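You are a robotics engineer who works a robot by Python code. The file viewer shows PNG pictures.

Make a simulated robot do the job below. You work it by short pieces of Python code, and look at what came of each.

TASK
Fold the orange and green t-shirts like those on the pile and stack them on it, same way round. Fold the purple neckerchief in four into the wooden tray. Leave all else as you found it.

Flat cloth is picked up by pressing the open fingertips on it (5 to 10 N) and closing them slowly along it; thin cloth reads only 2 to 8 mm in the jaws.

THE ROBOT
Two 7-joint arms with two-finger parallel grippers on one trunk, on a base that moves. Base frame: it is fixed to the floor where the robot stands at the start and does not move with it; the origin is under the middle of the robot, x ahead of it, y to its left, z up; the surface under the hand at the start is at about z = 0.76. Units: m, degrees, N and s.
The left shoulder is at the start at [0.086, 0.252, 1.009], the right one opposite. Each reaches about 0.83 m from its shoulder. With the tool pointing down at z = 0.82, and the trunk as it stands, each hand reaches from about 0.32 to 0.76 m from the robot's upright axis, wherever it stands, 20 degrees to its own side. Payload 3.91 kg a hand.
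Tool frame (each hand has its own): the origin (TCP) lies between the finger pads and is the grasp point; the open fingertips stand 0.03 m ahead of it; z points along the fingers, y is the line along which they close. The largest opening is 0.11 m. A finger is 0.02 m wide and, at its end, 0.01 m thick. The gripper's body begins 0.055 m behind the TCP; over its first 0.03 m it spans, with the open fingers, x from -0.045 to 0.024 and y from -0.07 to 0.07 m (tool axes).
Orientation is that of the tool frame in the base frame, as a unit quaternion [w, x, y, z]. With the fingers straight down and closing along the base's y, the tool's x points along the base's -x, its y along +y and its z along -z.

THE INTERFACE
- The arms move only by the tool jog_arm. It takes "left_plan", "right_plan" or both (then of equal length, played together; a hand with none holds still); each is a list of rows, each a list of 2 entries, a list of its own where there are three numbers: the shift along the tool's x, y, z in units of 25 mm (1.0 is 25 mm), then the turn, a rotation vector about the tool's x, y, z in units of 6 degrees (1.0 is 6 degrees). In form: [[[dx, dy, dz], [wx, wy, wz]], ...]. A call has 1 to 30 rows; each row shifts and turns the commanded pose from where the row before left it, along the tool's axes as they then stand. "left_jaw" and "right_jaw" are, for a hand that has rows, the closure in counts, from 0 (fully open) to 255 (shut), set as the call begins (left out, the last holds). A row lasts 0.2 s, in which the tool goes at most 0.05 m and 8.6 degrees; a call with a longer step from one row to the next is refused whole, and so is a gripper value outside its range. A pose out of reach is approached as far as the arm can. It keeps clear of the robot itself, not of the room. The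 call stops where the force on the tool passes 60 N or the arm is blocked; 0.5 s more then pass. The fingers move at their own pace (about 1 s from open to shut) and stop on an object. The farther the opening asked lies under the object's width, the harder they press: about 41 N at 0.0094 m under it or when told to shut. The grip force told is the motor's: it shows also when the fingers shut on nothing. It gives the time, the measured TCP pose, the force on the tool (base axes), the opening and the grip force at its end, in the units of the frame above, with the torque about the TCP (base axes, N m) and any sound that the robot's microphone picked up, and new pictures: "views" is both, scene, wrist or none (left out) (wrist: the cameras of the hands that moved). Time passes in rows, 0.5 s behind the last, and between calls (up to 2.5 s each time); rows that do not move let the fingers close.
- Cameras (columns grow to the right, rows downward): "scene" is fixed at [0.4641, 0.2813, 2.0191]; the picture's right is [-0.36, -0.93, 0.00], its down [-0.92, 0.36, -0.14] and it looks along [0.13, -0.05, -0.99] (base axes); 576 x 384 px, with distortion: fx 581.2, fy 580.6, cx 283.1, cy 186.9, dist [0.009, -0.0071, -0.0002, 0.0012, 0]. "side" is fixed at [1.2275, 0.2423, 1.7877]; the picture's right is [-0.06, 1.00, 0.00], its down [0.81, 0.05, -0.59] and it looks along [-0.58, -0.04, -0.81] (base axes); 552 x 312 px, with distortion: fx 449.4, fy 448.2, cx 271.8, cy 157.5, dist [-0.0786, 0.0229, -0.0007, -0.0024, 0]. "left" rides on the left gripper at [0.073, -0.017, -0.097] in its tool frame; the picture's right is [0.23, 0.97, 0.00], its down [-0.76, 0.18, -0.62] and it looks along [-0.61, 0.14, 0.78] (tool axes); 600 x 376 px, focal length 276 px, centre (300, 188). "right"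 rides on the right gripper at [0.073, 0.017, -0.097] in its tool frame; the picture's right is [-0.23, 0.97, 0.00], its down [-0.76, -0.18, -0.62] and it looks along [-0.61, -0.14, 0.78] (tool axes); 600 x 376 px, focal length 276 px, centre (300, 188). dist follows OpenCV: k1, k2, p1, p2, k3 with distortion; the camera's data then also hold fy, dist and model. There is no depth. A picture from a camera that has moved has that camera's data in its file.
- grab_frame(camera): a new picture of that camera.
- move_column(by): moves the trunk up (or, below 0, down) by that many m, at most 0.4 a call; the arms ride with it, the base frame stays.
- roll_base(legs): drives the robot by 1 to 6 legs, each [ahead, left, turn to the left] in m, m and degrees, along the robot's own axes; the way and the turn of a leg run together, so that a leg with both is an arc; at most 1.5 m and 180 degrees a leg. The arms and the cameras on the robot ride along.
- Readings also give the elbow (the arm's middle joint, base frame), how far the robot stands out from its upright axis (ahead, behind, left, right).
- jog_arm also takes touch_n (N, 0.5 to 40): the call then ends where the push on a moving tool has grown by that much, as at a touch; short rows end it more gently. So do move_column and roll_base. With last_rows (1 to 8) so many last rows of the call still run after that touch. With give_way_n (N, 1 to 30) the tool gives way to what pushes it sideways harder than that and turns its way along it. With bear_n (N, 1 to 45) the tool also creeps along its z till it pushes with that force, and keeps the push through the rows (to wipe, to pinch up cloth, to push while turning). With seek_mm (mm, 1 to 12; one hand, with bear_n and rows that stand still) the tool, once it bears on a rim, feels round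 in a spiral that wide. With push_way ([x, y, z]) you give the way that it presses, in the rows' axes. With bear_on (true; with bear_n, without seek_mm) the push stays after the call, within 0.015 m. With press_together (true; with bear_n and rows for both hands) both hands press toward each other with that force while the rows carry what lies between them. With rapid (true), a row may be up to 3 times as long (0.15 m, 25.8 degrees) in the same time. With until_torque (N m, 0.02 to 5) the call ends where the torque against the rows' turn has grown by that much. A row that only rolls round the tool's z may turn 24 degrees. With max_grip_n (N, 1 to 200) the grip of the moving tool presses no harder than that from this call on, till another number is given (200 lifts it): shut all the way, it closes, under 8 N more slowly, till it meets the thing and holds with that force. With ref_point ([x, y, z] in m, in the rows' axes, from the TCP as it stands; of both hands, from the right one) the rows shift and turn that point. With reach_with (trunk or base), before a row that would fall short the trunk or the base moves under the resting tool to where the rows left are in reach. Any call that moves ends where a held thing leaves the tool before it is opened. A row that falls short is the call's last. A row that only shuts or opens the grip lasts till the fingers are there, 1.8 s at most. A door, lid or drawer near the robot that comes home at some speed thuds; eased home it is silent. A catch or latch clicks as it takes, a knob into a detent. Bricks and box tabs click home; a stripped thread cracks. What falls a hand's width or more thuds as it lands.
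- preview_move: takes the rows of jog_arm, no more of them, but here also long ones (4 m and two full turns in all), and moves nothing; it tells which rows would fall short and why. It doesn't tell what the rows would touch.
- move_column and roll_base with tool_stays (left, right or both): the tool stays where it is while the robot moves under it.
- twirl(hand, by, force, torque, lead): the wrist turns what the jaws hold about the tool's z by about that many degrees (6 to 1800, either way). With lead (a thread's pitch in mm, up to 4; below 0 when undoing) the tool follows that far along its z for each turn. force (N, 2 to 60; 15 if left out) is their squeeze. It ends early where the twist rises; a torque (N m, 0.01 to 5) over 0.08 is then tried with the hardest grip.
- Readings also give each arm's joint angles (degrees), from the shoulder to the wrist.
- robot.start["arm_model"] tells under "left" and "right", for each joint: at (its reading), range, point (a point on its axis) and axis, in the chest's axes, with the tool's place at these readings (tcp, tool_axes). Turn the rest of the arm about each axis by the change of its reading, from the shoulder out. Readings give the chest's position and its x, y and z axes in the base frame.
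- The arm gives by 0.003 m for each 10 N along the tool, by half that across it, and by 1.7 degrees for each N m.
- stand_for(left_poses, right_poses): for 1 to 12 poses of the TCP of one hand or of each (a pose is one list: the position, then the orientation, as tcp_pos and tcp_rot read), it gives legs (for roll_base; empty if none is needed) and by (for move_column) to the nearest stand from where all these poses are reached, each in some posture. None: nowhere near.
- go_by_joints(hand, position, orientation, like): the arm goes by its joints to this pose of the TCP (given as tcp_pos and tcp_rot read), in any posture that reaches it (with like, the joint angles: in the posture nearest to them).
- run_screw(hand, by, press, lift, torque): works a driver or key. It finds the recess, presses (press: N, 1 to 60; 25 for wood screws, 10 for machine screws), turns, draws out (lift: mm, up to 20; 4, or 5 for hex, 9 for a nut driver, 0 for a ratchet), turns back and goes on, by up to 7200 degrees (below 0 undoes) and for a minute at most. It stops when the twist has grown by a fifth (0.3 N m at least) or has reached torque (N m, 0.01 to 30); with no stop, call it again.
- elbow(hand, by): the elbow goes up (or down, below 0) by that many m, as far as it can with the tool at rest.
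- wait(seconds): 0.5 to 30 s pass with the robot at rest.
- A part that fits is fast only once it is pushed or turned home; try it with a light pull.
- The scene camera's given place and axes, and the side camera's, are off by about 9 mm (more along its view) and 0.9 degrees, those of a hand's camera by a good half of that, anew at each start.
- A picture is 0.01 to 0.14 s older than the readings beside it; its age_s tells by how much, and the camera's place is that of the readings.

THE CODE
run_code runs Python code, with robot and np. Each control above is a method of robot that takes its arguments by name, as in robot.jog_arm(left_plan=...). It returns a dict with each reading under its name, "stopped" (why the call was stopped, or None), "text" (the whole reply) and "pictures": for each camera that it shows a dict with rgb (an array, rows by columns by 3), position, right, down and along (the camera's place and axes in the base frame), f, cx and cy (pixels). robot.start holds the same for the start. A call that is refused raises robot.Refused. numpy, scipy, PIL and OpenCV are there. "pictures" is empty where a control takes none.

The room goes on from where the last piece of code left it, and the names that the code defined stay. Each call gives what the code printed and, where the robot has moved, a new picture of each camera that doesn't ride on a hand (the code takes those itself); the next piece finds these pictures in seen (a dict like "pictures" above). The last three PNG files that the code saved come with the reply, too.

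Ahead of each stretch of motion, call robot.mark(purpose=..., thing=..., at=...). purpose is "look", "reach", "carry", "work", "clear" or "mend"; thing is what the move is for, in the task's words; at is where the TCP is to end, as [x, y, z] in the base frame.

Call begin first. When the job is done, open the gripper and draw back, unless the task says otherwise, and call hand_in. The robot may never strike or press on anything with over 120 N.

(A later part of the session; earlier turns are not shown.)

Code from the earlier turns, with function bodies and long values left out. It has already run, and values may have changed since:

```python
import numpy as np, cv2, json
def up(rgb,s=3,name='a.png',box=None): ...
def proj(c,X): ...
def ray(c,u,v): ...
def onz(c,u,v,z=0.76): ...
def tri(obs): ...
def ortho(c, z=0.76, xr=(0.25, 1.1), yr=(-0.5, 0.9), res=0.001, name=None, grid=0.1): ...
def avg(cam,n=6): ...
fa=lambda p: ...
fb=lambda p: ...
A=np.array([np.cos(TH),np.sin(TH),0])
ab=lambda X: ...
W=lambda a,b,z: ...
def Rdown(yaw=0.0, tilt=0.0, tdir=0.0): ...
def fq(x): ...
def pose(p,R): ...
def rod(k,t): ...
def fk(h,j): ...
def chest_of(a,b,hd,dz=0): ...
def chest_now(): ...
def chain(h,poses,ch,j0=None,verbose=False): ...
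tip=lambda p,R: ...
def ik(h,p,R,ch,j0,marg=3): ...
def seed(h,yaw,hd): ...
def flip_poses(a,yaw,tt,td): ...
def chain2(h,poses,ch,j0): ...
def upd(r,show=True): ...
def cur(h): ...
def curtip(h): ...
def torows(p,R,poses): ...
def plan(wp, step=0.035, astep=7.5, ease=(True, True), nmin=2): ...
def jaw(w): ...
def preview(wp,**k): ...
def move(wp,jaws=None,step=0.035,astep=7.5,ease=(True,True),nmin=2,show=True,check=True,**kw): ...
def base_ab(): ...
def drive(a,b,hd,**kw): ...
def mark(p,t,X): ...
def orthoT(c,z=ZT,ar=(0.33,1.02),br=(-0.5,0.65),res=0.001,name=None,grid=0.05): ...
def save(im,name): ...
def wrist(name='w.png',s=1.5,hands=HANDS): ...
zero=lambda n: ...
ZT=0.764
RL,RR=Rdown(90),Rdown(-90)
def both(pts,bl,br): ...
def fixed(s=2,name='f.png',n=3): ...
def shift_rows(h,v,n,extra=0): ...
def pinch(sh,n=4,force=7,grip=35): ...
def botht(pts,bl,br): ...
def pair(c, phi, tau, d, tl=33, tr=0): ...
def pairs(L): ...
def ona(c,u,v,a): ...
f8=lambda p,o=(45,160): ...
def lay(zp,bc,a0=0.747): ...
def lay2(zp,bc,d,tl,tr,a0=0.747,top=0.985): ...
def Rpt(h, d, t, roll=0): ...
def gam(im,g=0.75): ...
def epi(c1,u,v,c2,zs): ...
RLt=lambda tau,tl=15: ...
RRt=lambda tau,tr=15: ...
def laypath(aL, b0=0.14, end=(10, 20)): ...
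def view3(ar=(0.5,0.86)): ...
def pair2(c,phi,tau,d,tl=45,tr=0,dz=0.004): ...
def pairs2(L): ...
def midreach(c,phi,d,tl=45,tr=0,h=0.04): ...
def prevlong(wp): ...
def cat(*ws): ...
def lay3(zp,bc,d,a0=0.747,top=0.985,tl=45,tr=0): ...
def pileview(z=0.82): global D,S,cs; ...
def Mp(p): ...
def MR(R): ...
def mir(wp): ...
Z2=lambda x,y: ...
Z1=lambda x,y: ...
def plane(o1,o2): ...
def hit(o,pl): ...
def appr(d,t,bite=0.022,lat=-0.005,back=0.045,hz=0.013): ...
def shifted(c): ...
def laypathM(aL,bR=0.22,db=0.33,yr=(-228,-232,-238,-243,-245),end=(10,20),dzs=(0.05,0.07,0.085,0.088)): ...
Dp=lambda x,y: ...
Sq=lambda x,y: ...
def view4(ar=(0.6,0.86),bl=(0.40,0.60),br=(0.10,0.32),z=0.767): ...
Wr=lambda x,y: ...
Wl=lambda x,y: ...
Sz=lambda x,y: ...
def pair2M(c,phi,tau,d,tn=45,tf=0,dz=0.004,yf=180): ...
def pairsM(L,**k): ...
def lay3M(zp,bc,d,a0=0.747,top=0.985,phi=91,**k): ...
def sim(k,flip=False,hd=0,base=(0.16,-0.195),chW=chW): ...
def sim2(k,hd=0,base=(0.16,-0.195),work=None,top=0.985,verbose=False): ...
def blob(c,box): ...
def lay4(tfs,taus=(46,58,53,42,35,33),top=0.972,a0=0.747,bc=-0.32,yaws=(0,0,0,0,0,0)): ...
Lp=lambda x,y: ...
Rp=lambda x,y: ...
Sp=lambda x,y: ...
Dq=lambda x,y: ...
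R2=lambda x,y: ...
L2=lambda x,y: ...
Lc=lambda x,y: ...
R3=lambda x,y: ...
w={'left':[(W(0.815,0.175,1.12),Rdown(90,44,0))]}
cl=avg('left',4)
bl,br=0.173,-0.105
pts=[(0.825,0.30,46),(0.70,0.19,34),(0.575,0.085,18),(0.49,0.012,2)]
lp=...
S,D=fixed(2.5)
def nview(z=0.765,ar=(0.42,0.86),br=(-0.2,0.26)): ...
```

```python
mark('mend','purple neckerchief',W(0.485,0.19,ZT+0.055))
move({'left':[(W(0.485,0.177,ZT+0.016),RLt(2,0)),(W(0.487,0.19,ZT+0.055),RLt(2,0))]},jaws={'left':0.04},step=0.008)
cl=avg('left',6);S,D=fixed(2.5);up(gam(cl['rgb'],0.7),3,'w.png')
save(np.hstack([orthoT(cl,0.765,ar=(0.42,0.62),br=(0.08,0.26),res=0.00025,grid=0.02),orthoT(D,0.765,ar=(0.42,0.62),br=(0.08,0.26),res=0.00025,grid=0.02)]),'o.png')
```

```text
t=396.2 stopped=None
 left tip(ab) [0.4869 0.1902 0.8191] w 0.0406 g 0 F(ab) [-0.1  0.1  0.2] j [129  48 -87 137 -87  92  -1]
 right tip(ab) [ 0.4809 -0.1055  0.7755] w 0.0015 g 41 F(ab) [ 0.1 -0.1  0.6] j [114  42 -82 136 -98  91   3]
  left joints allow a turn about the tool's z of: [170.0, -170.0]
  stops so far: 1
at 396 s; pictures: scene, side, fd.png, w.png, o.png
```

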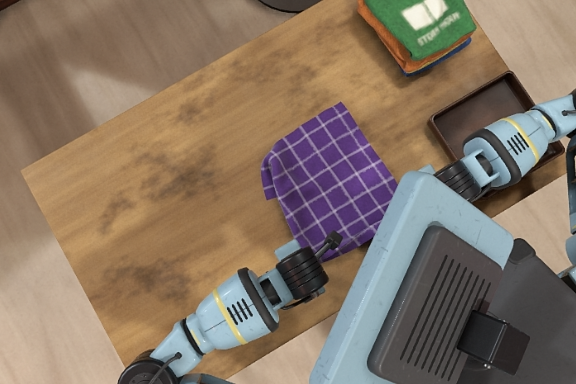

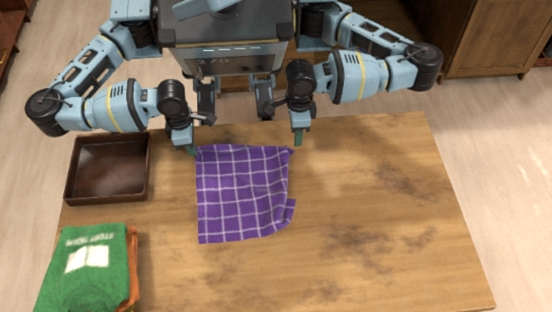

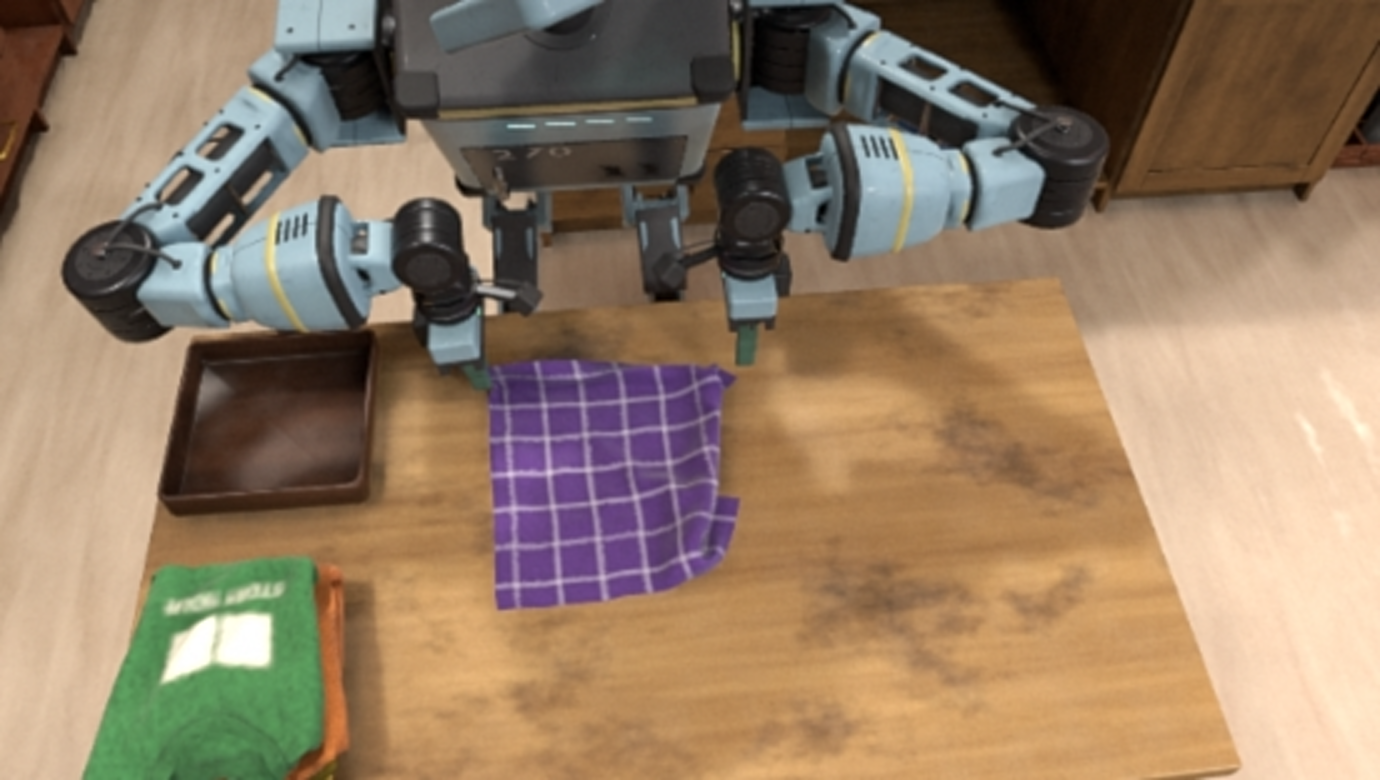

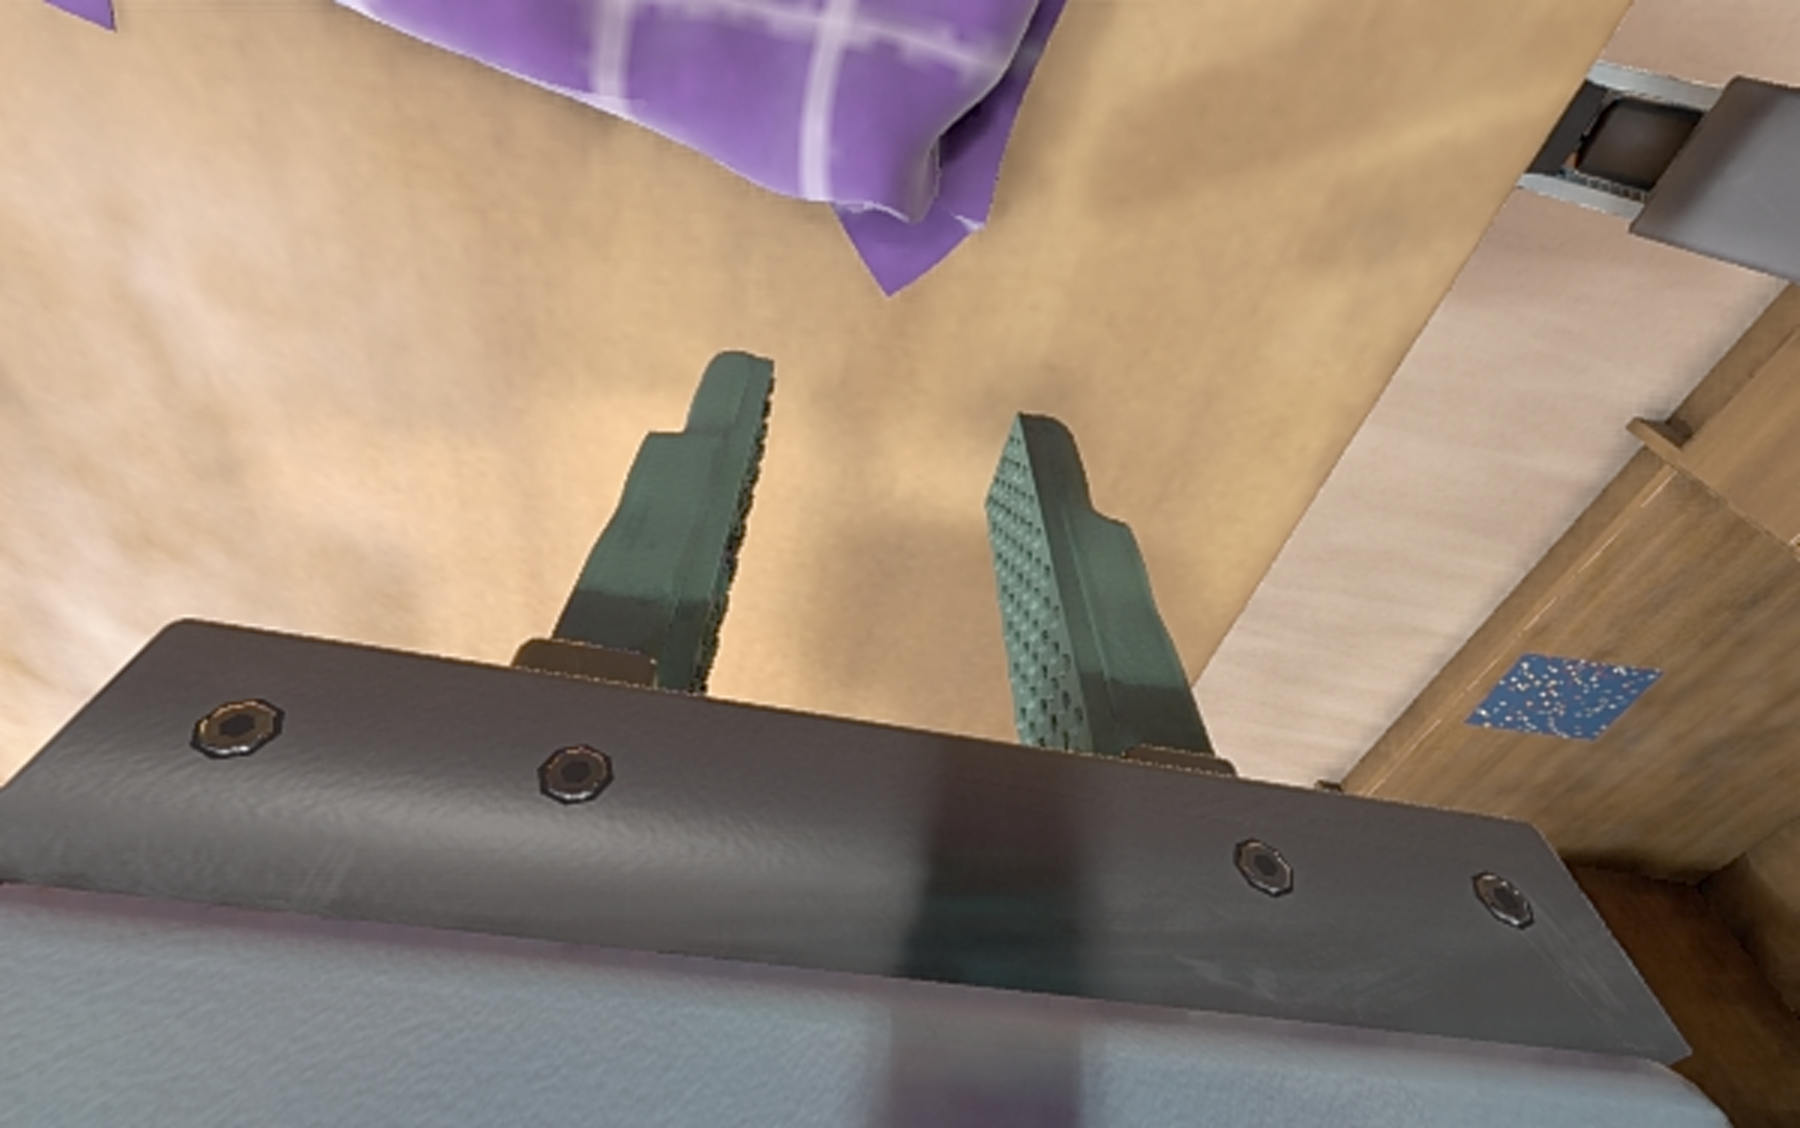

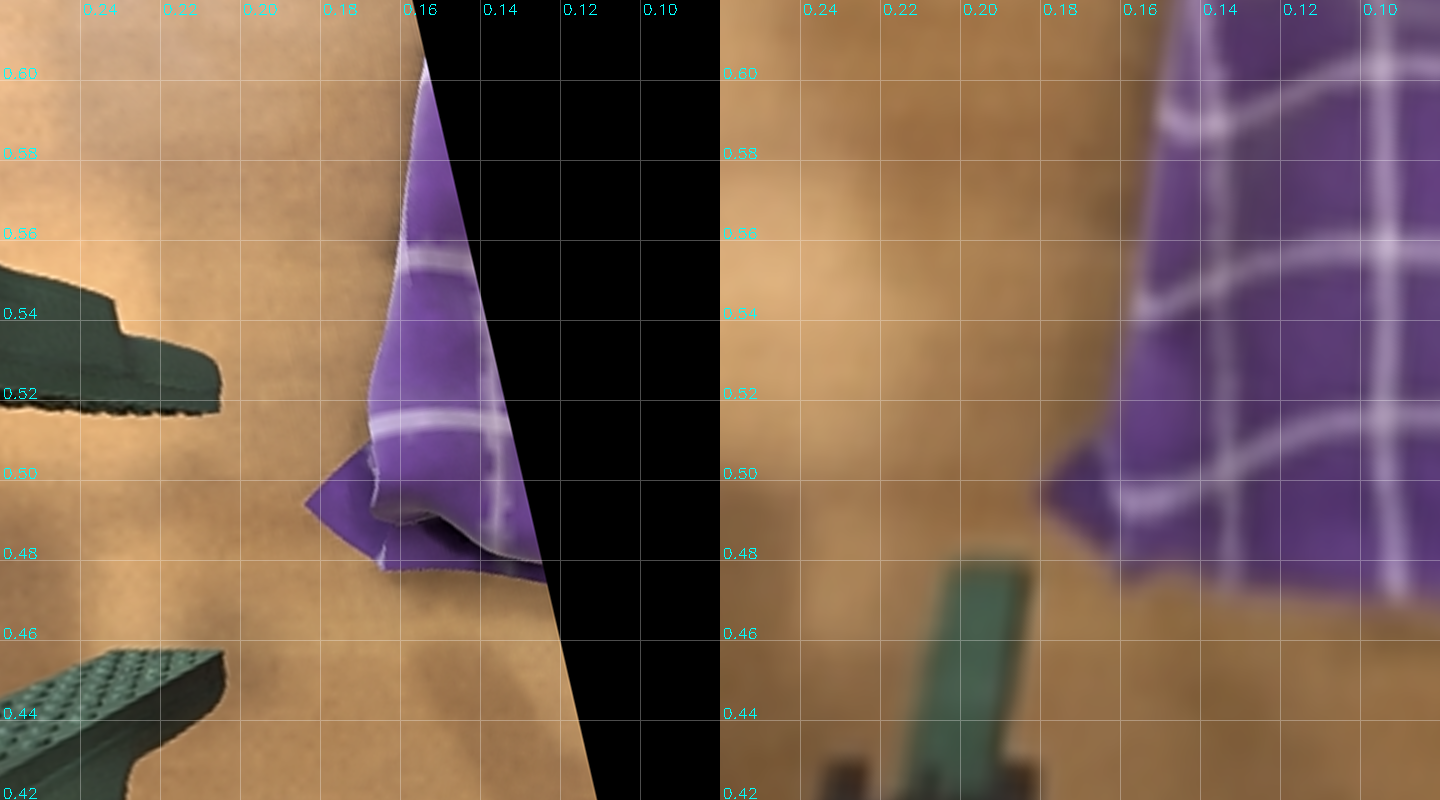

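```python
Rl=Rdown(78,0,0)
mark('reach','purple neckerchief',W(0.668,0.153,ZT))
move({'left':[(W(0.60,0.18,ZT+0.06),Rdown(84,0,0)),(W(0.667,0.157,ZT+0.04),Rl)]},jaws={'left':0.028},step=0.03)
cl=avg('left',6);up(gam(cl['rgb'],0.7),3,'w.png')
save(orthoT(cl,0.765,ar=(0.60,0.76),br=(0.08,0.22),res=0.0002,grid=0.01),'o.png')
```

```text
t=398.2 stopped=None
 left tip(ab) [0.6677 0.1565 0.8037] w 0.0282 g 0 F(ab) [-0.5  0.3  0.6] j [127  32 -89  94 -89  92 -39]
 right tip(ab) [ 0.4804 -0.105   0.7755] w 0.0015 g 40 F(ab) [-0.  -0.1  0.6] j [114  42 -81 137 -97  91   4]
  left joints allow a turn about the tool's z of: [130.0, -210.0]
  stops so far: 1
at 398 s; pictures: scene, side, w.png, o.png
```

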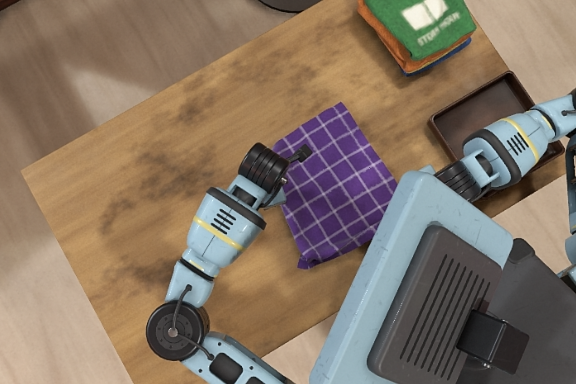

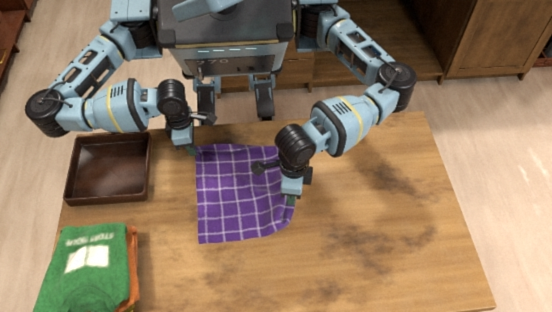

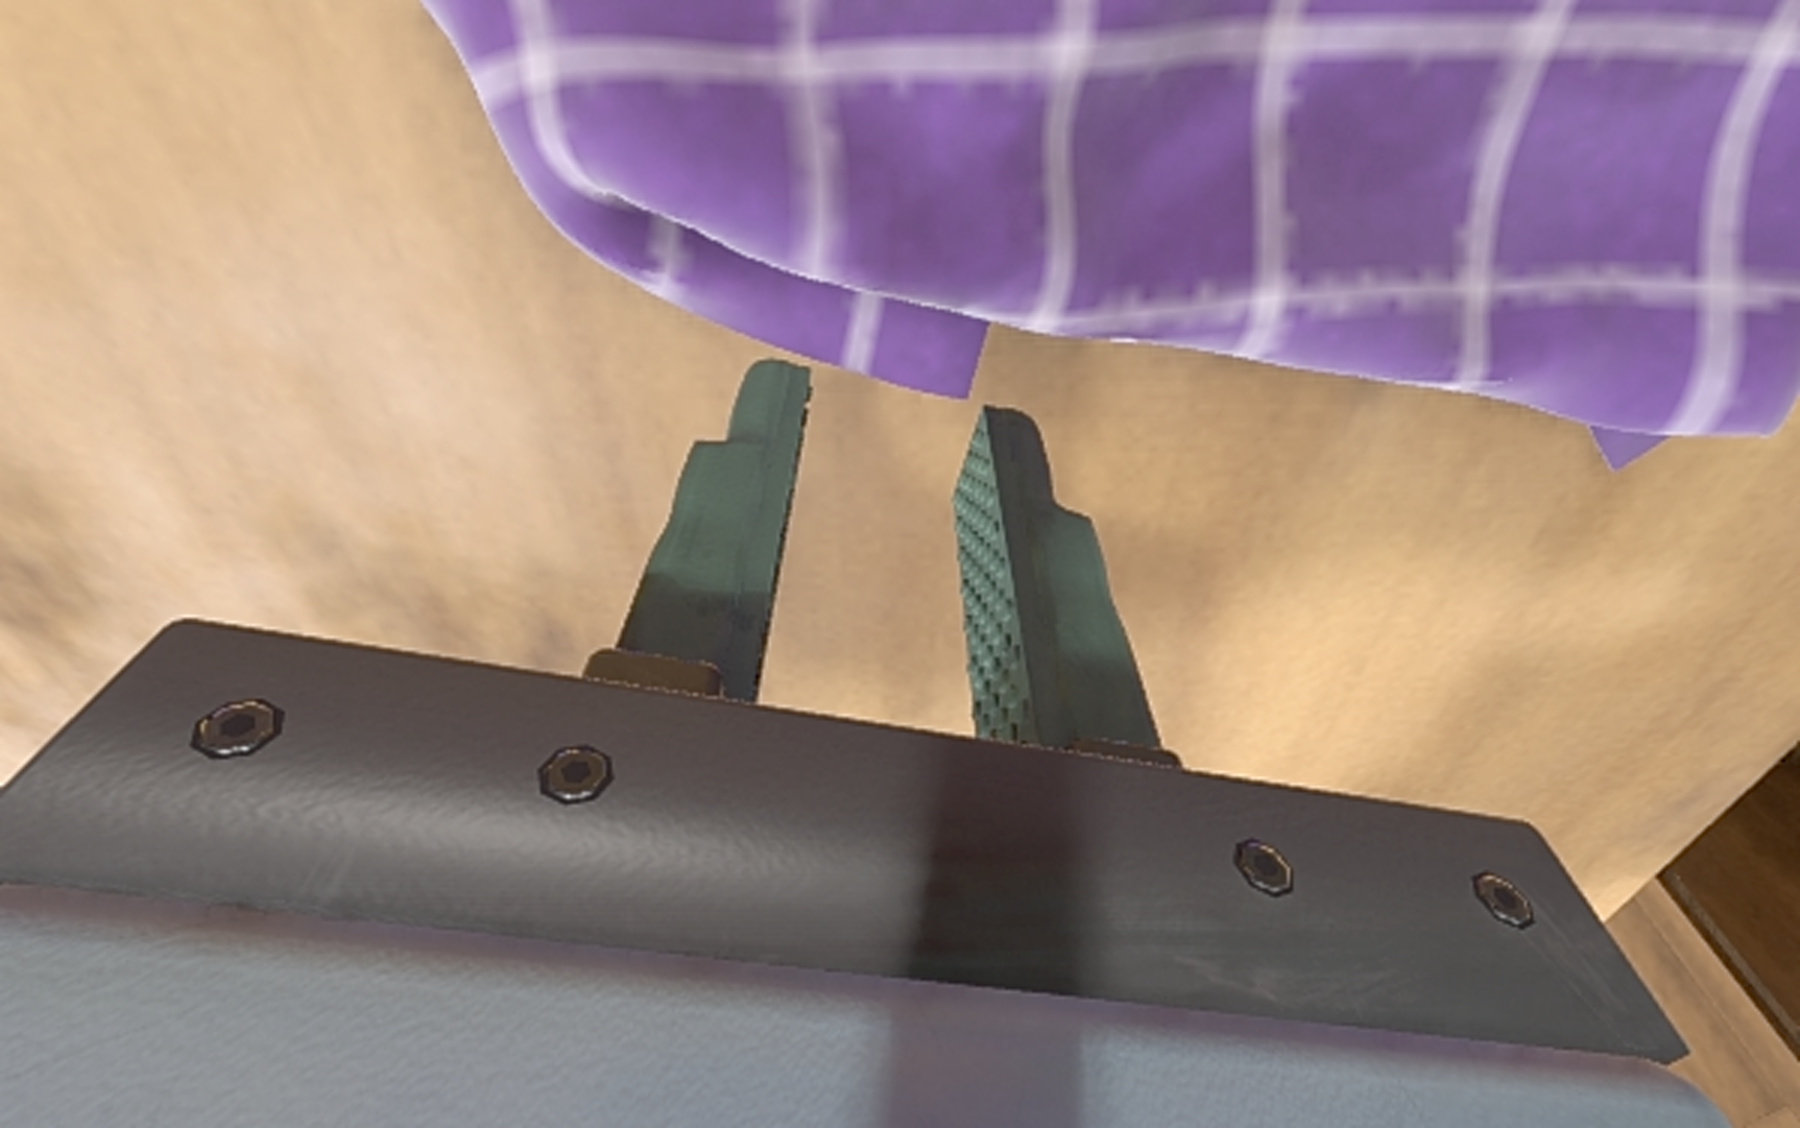

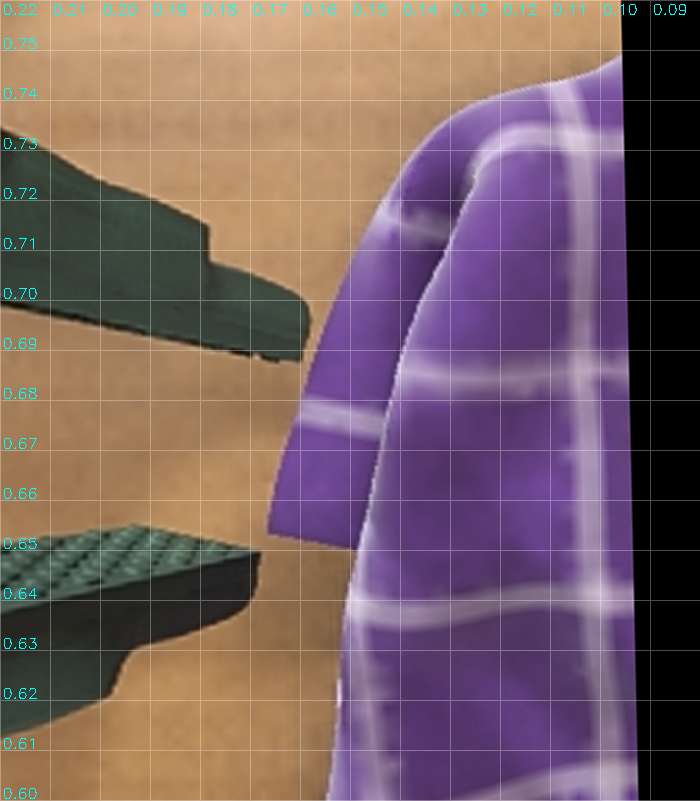

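```python
move({'left':[(W(0.673,0.1525,ZT+0.004),Rl)]},step=0.018,show=False)
pinch({'left':0*A},force=7)
mark('work','purple neckerchief',W(0.748,0.188,ZT+0.006))
move({'left':[(W(0.682,0.168,ZT+0.018),Rdown(68,0,0)),(W(0.712,0.187,ZT+0.022),Rdown(40,0,0)),(W(0.748,0.188,ZT+0.006),Rdown(10,0,0))]},step=0.012)
cs=wrist();S,D=fixed(2.5);nview()
```

```text
press [(array([0.6728, 0.1526, 0.7617]), 4.6)]
t=402.6 stopped=None
 left tip(ab) [0.6725 0.1524 0.7618] w 0.0019 g 41 F(ab) [-0.8  1.1  6.9] j [123  31 -91  93 -93  88 -40]
 right tip(ab) [ 0.4801 -0.1047  0.7756] w 0.0015 g 41 F(ab) [-0.  -0.1  0.7] j [114  42 -81 137 -97  91   4]
  left_mean force: [-0.92, 0.71, 6.88]
  right_mean force: [-0.07, -0.05, 0.57]
  left joints allow a turn about the tool's z of: [130.0, -210.0]
  stops so far: 1
t=405.3 stopped=None
 left tip(ab) [0.7482 0.1891 0.766 ] w 0.0019 g 41 F(ab) [-0.3  0.2  0.4] j [ 123   26  -90   72  -92   89 -124]
 right tip(ab) [ 0.4805 -0.1047  0.7754] w 0.0015 g 41 F(ab) [0.  0.1 0.8] j [114  42 -81 137 -97  91   4]
  left joints allow a turn about the tool's z of: [40.0, -290.0]
  stops so far: 1
at 406 s; pictures: scene, side, fs.png, fd.png, o.png
```

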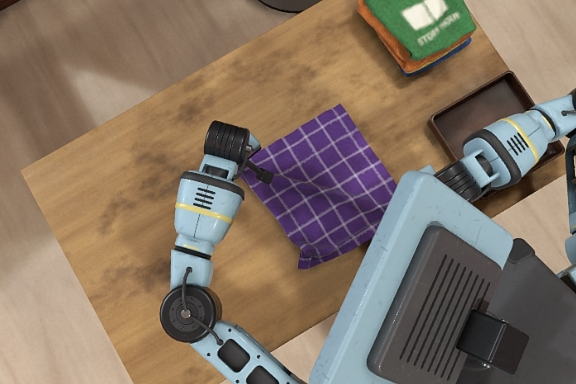

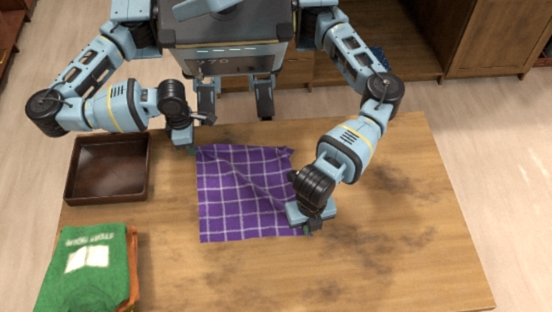

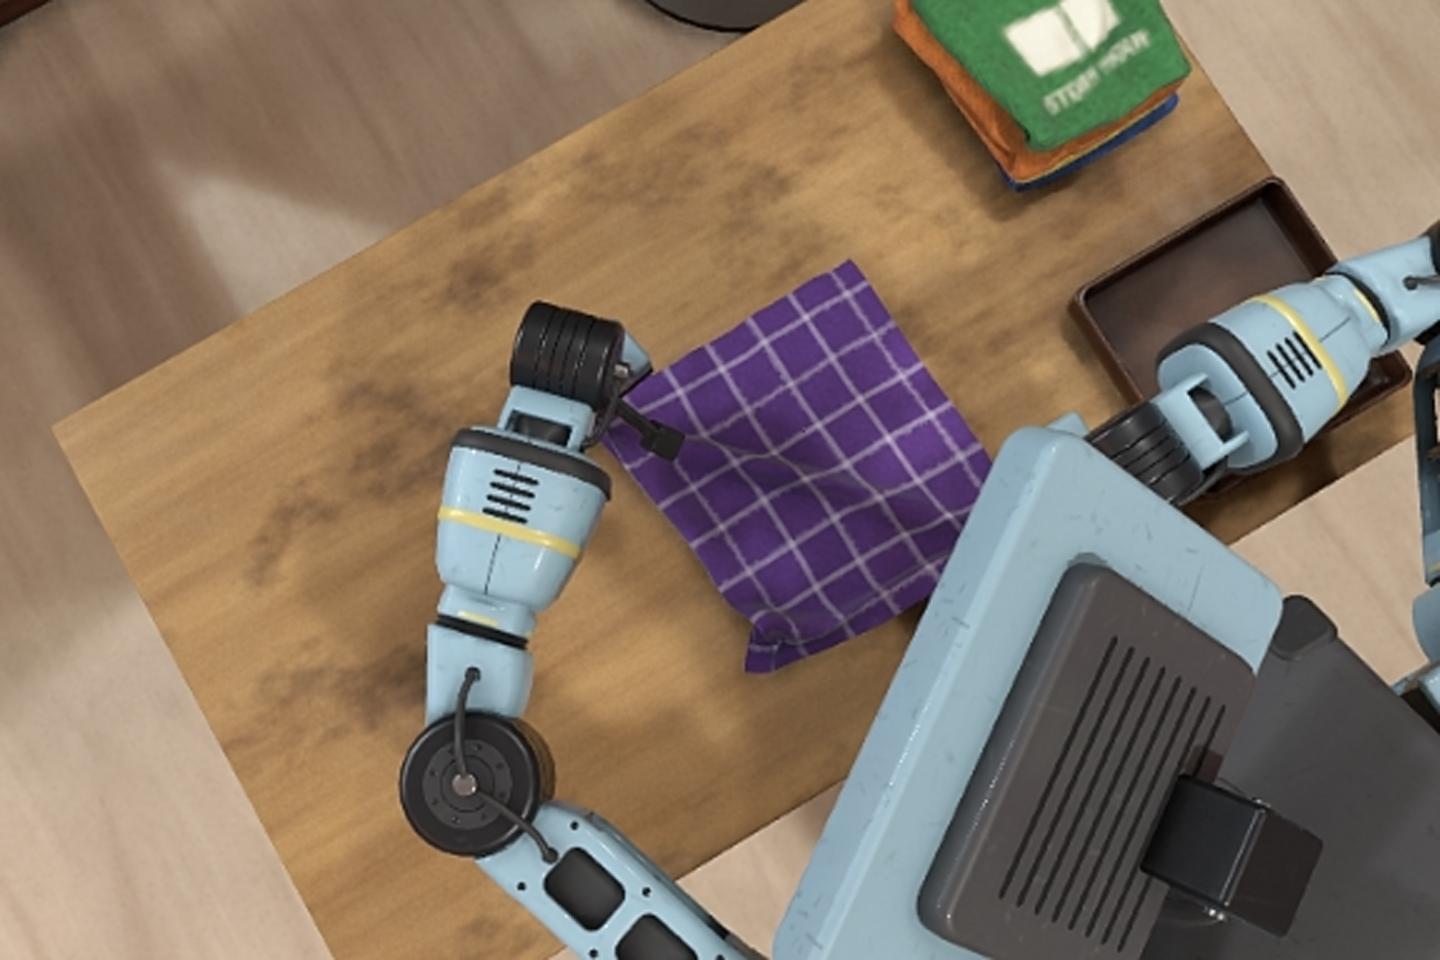

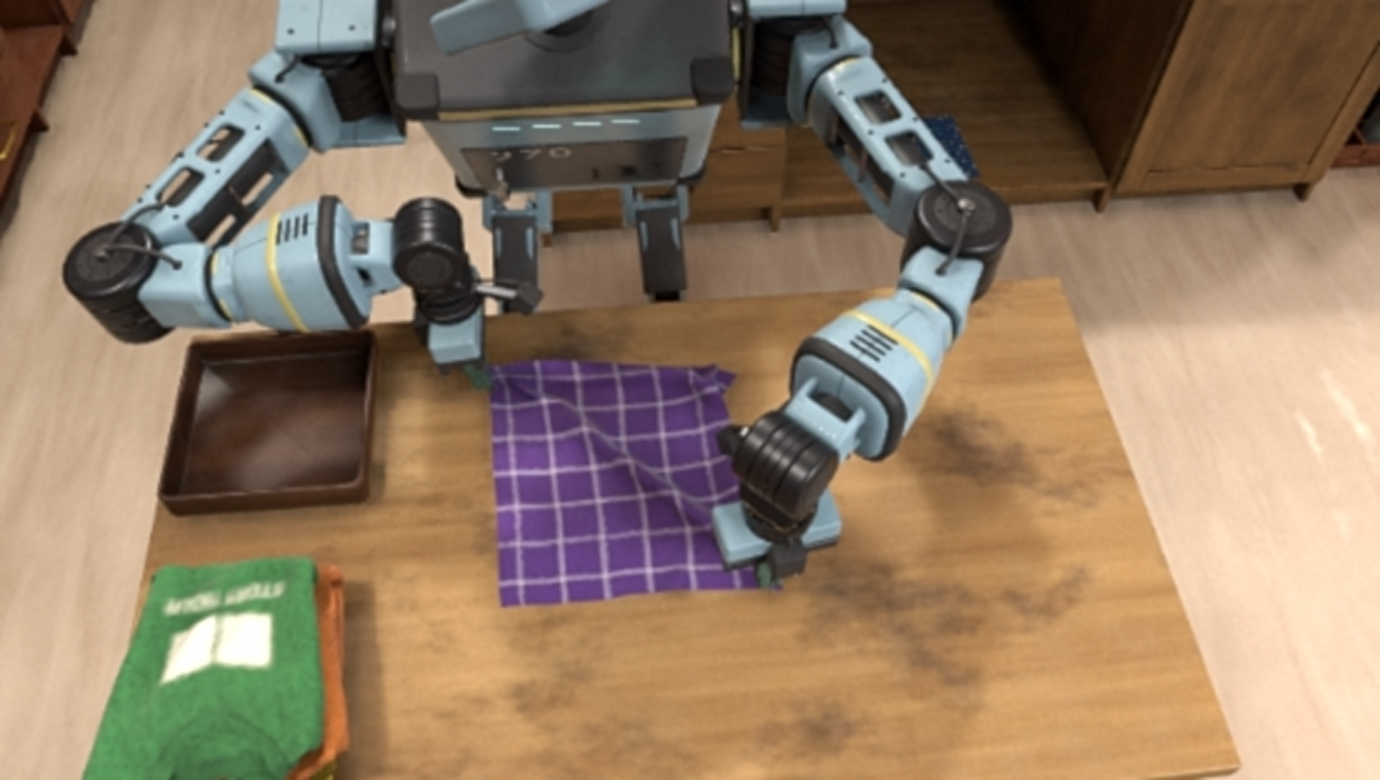

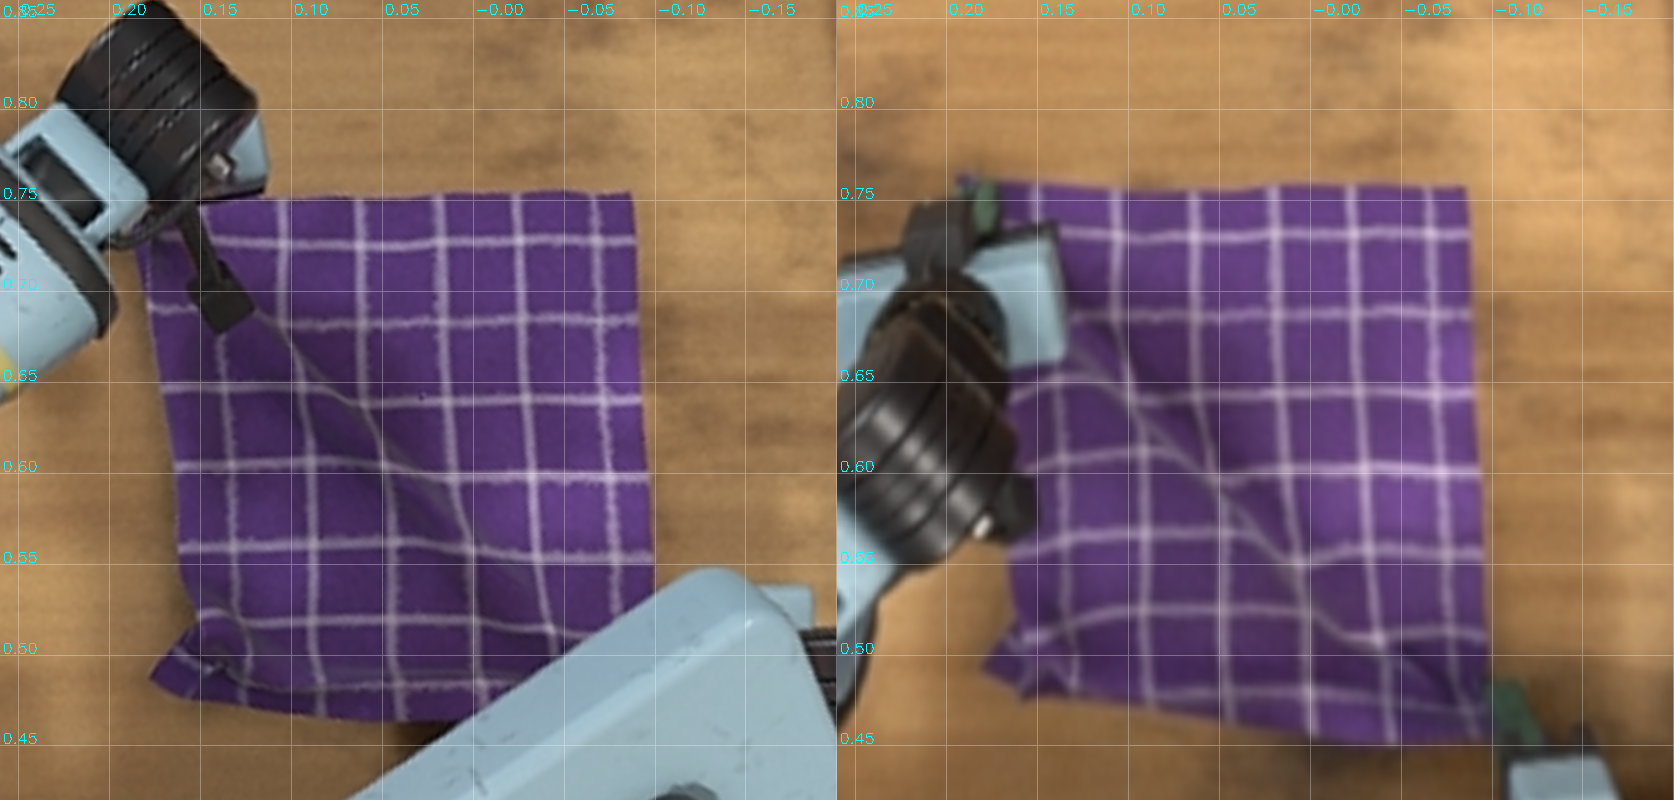

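```python
mark('reach','purple neckerchief',W(0.736,-0.076,ZT))
move({'right':[(W(0.472,-0.112,ZT+0.016),RRt(2,4))]},jaws={'right':0.028},step=0.004,nmin=4,show=False)
move({'right':[(W(0.476,-0.118,ZT+0.055),RRt(2,3)),(W(0.61,-0.10,ZT+0.07),RR),(W(0.736,-0.078,ZT+0.04),RR)]},step=0.032)
cr=avg('right',6);up(gam(cr['rgb'],0.7),3,'w.png');S,D=fixed(2.5)
save(orthoT(cr,0.763,ar=(0.66,0.80),br=(-0.13,-0.01),res=0.0002,grid=0.01),'o.png')
```

```text
t=409.6 stopped=None
 left tip(ab) [0.7481 0.1891 0.7662] w 0.0019 g 41 F(ab) [-0.3  0.4  0.4] j [ 123   26  -90   72  -92   89 -124]
 right tip(ab) [ 0.7362 -0.0789  0.8029] w 0.0275 g 0 F(ab) [0.  0.  1.1] j [122  16 -82  69 -95  96 -38]
  right joints allow a turn about the tool's z of: [210.0, -130.0]
  stops so far: 1
at 410 s; pictures: scene, side, fs.png, fd.png, o.png
```

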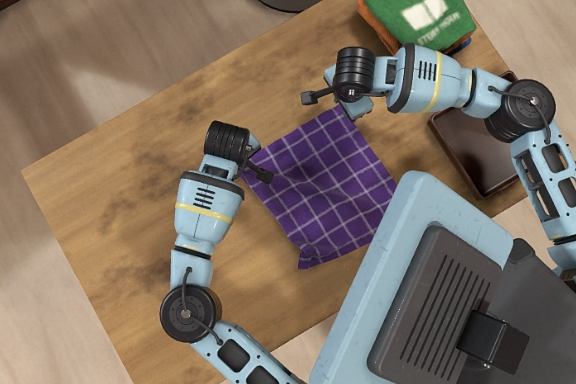

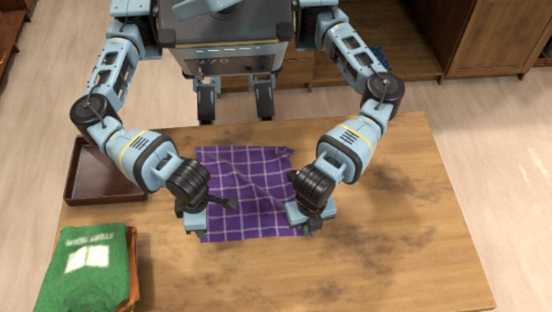

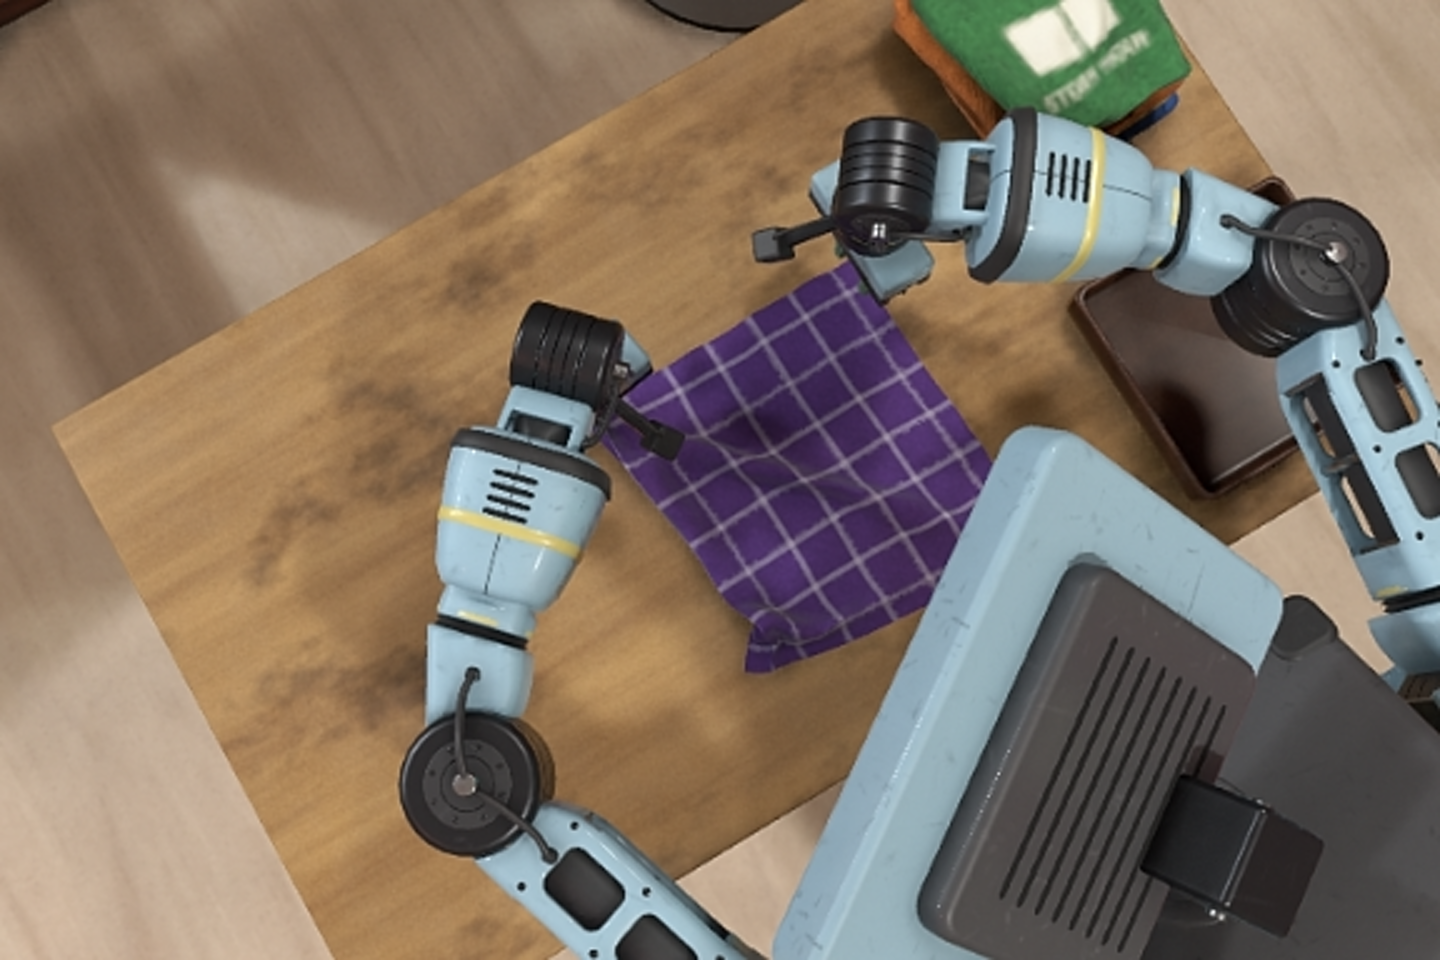

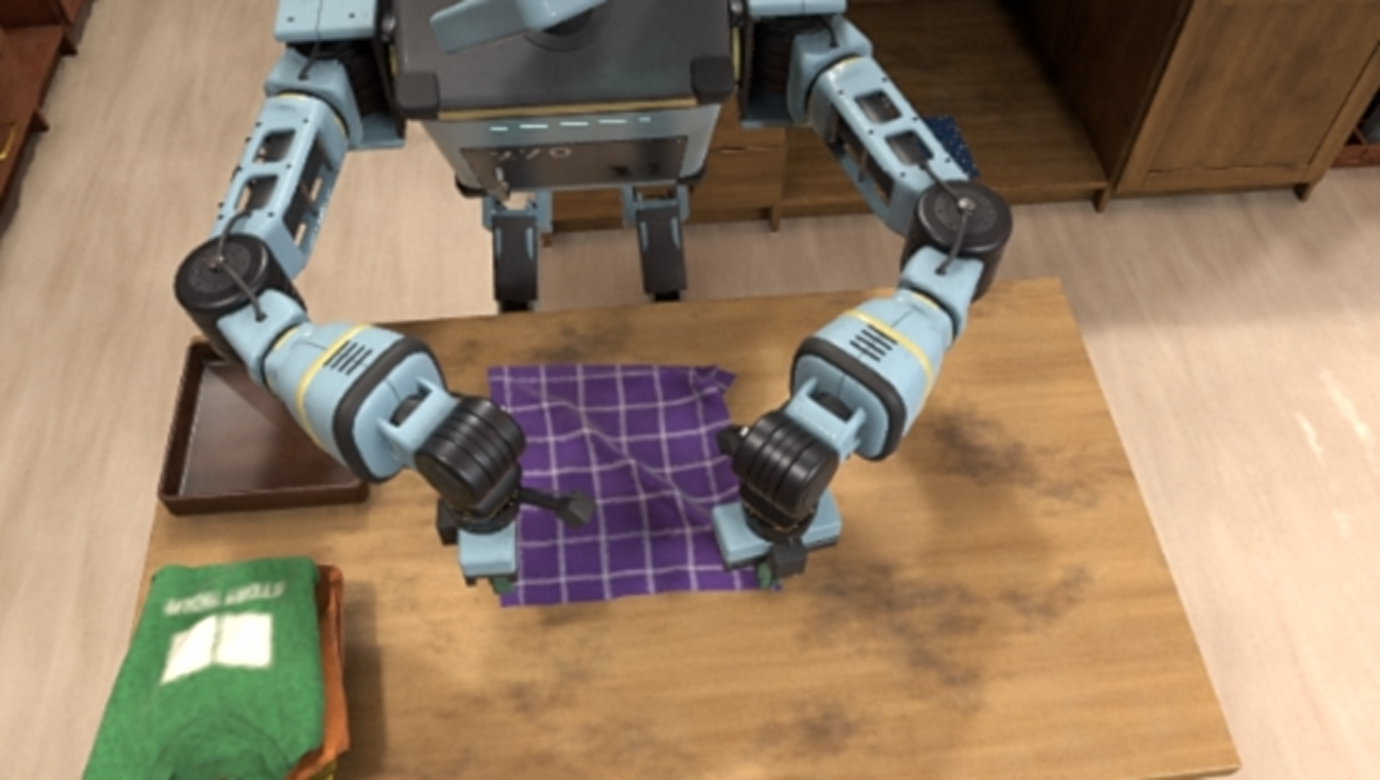

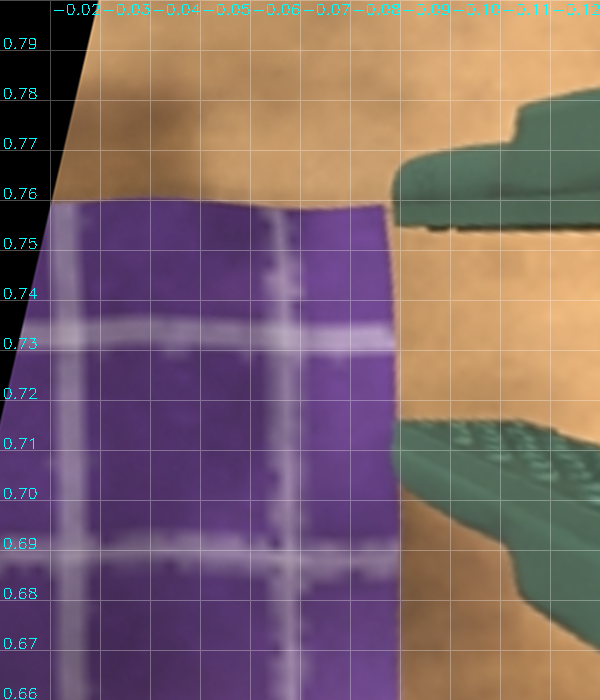

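```python
import inspect
S,D=fixed(2.5)
print(ab(curtip('left')) if not isinstance(curtip('left'),tuple) else curtip('left'))
print(curtip('right'))
```

```text
[0.74810975 0.18906719 0.76620054]
[0.73944406 0.03721738 0.80290096]
at 410 s; pictures: fs.png, fd.png
```

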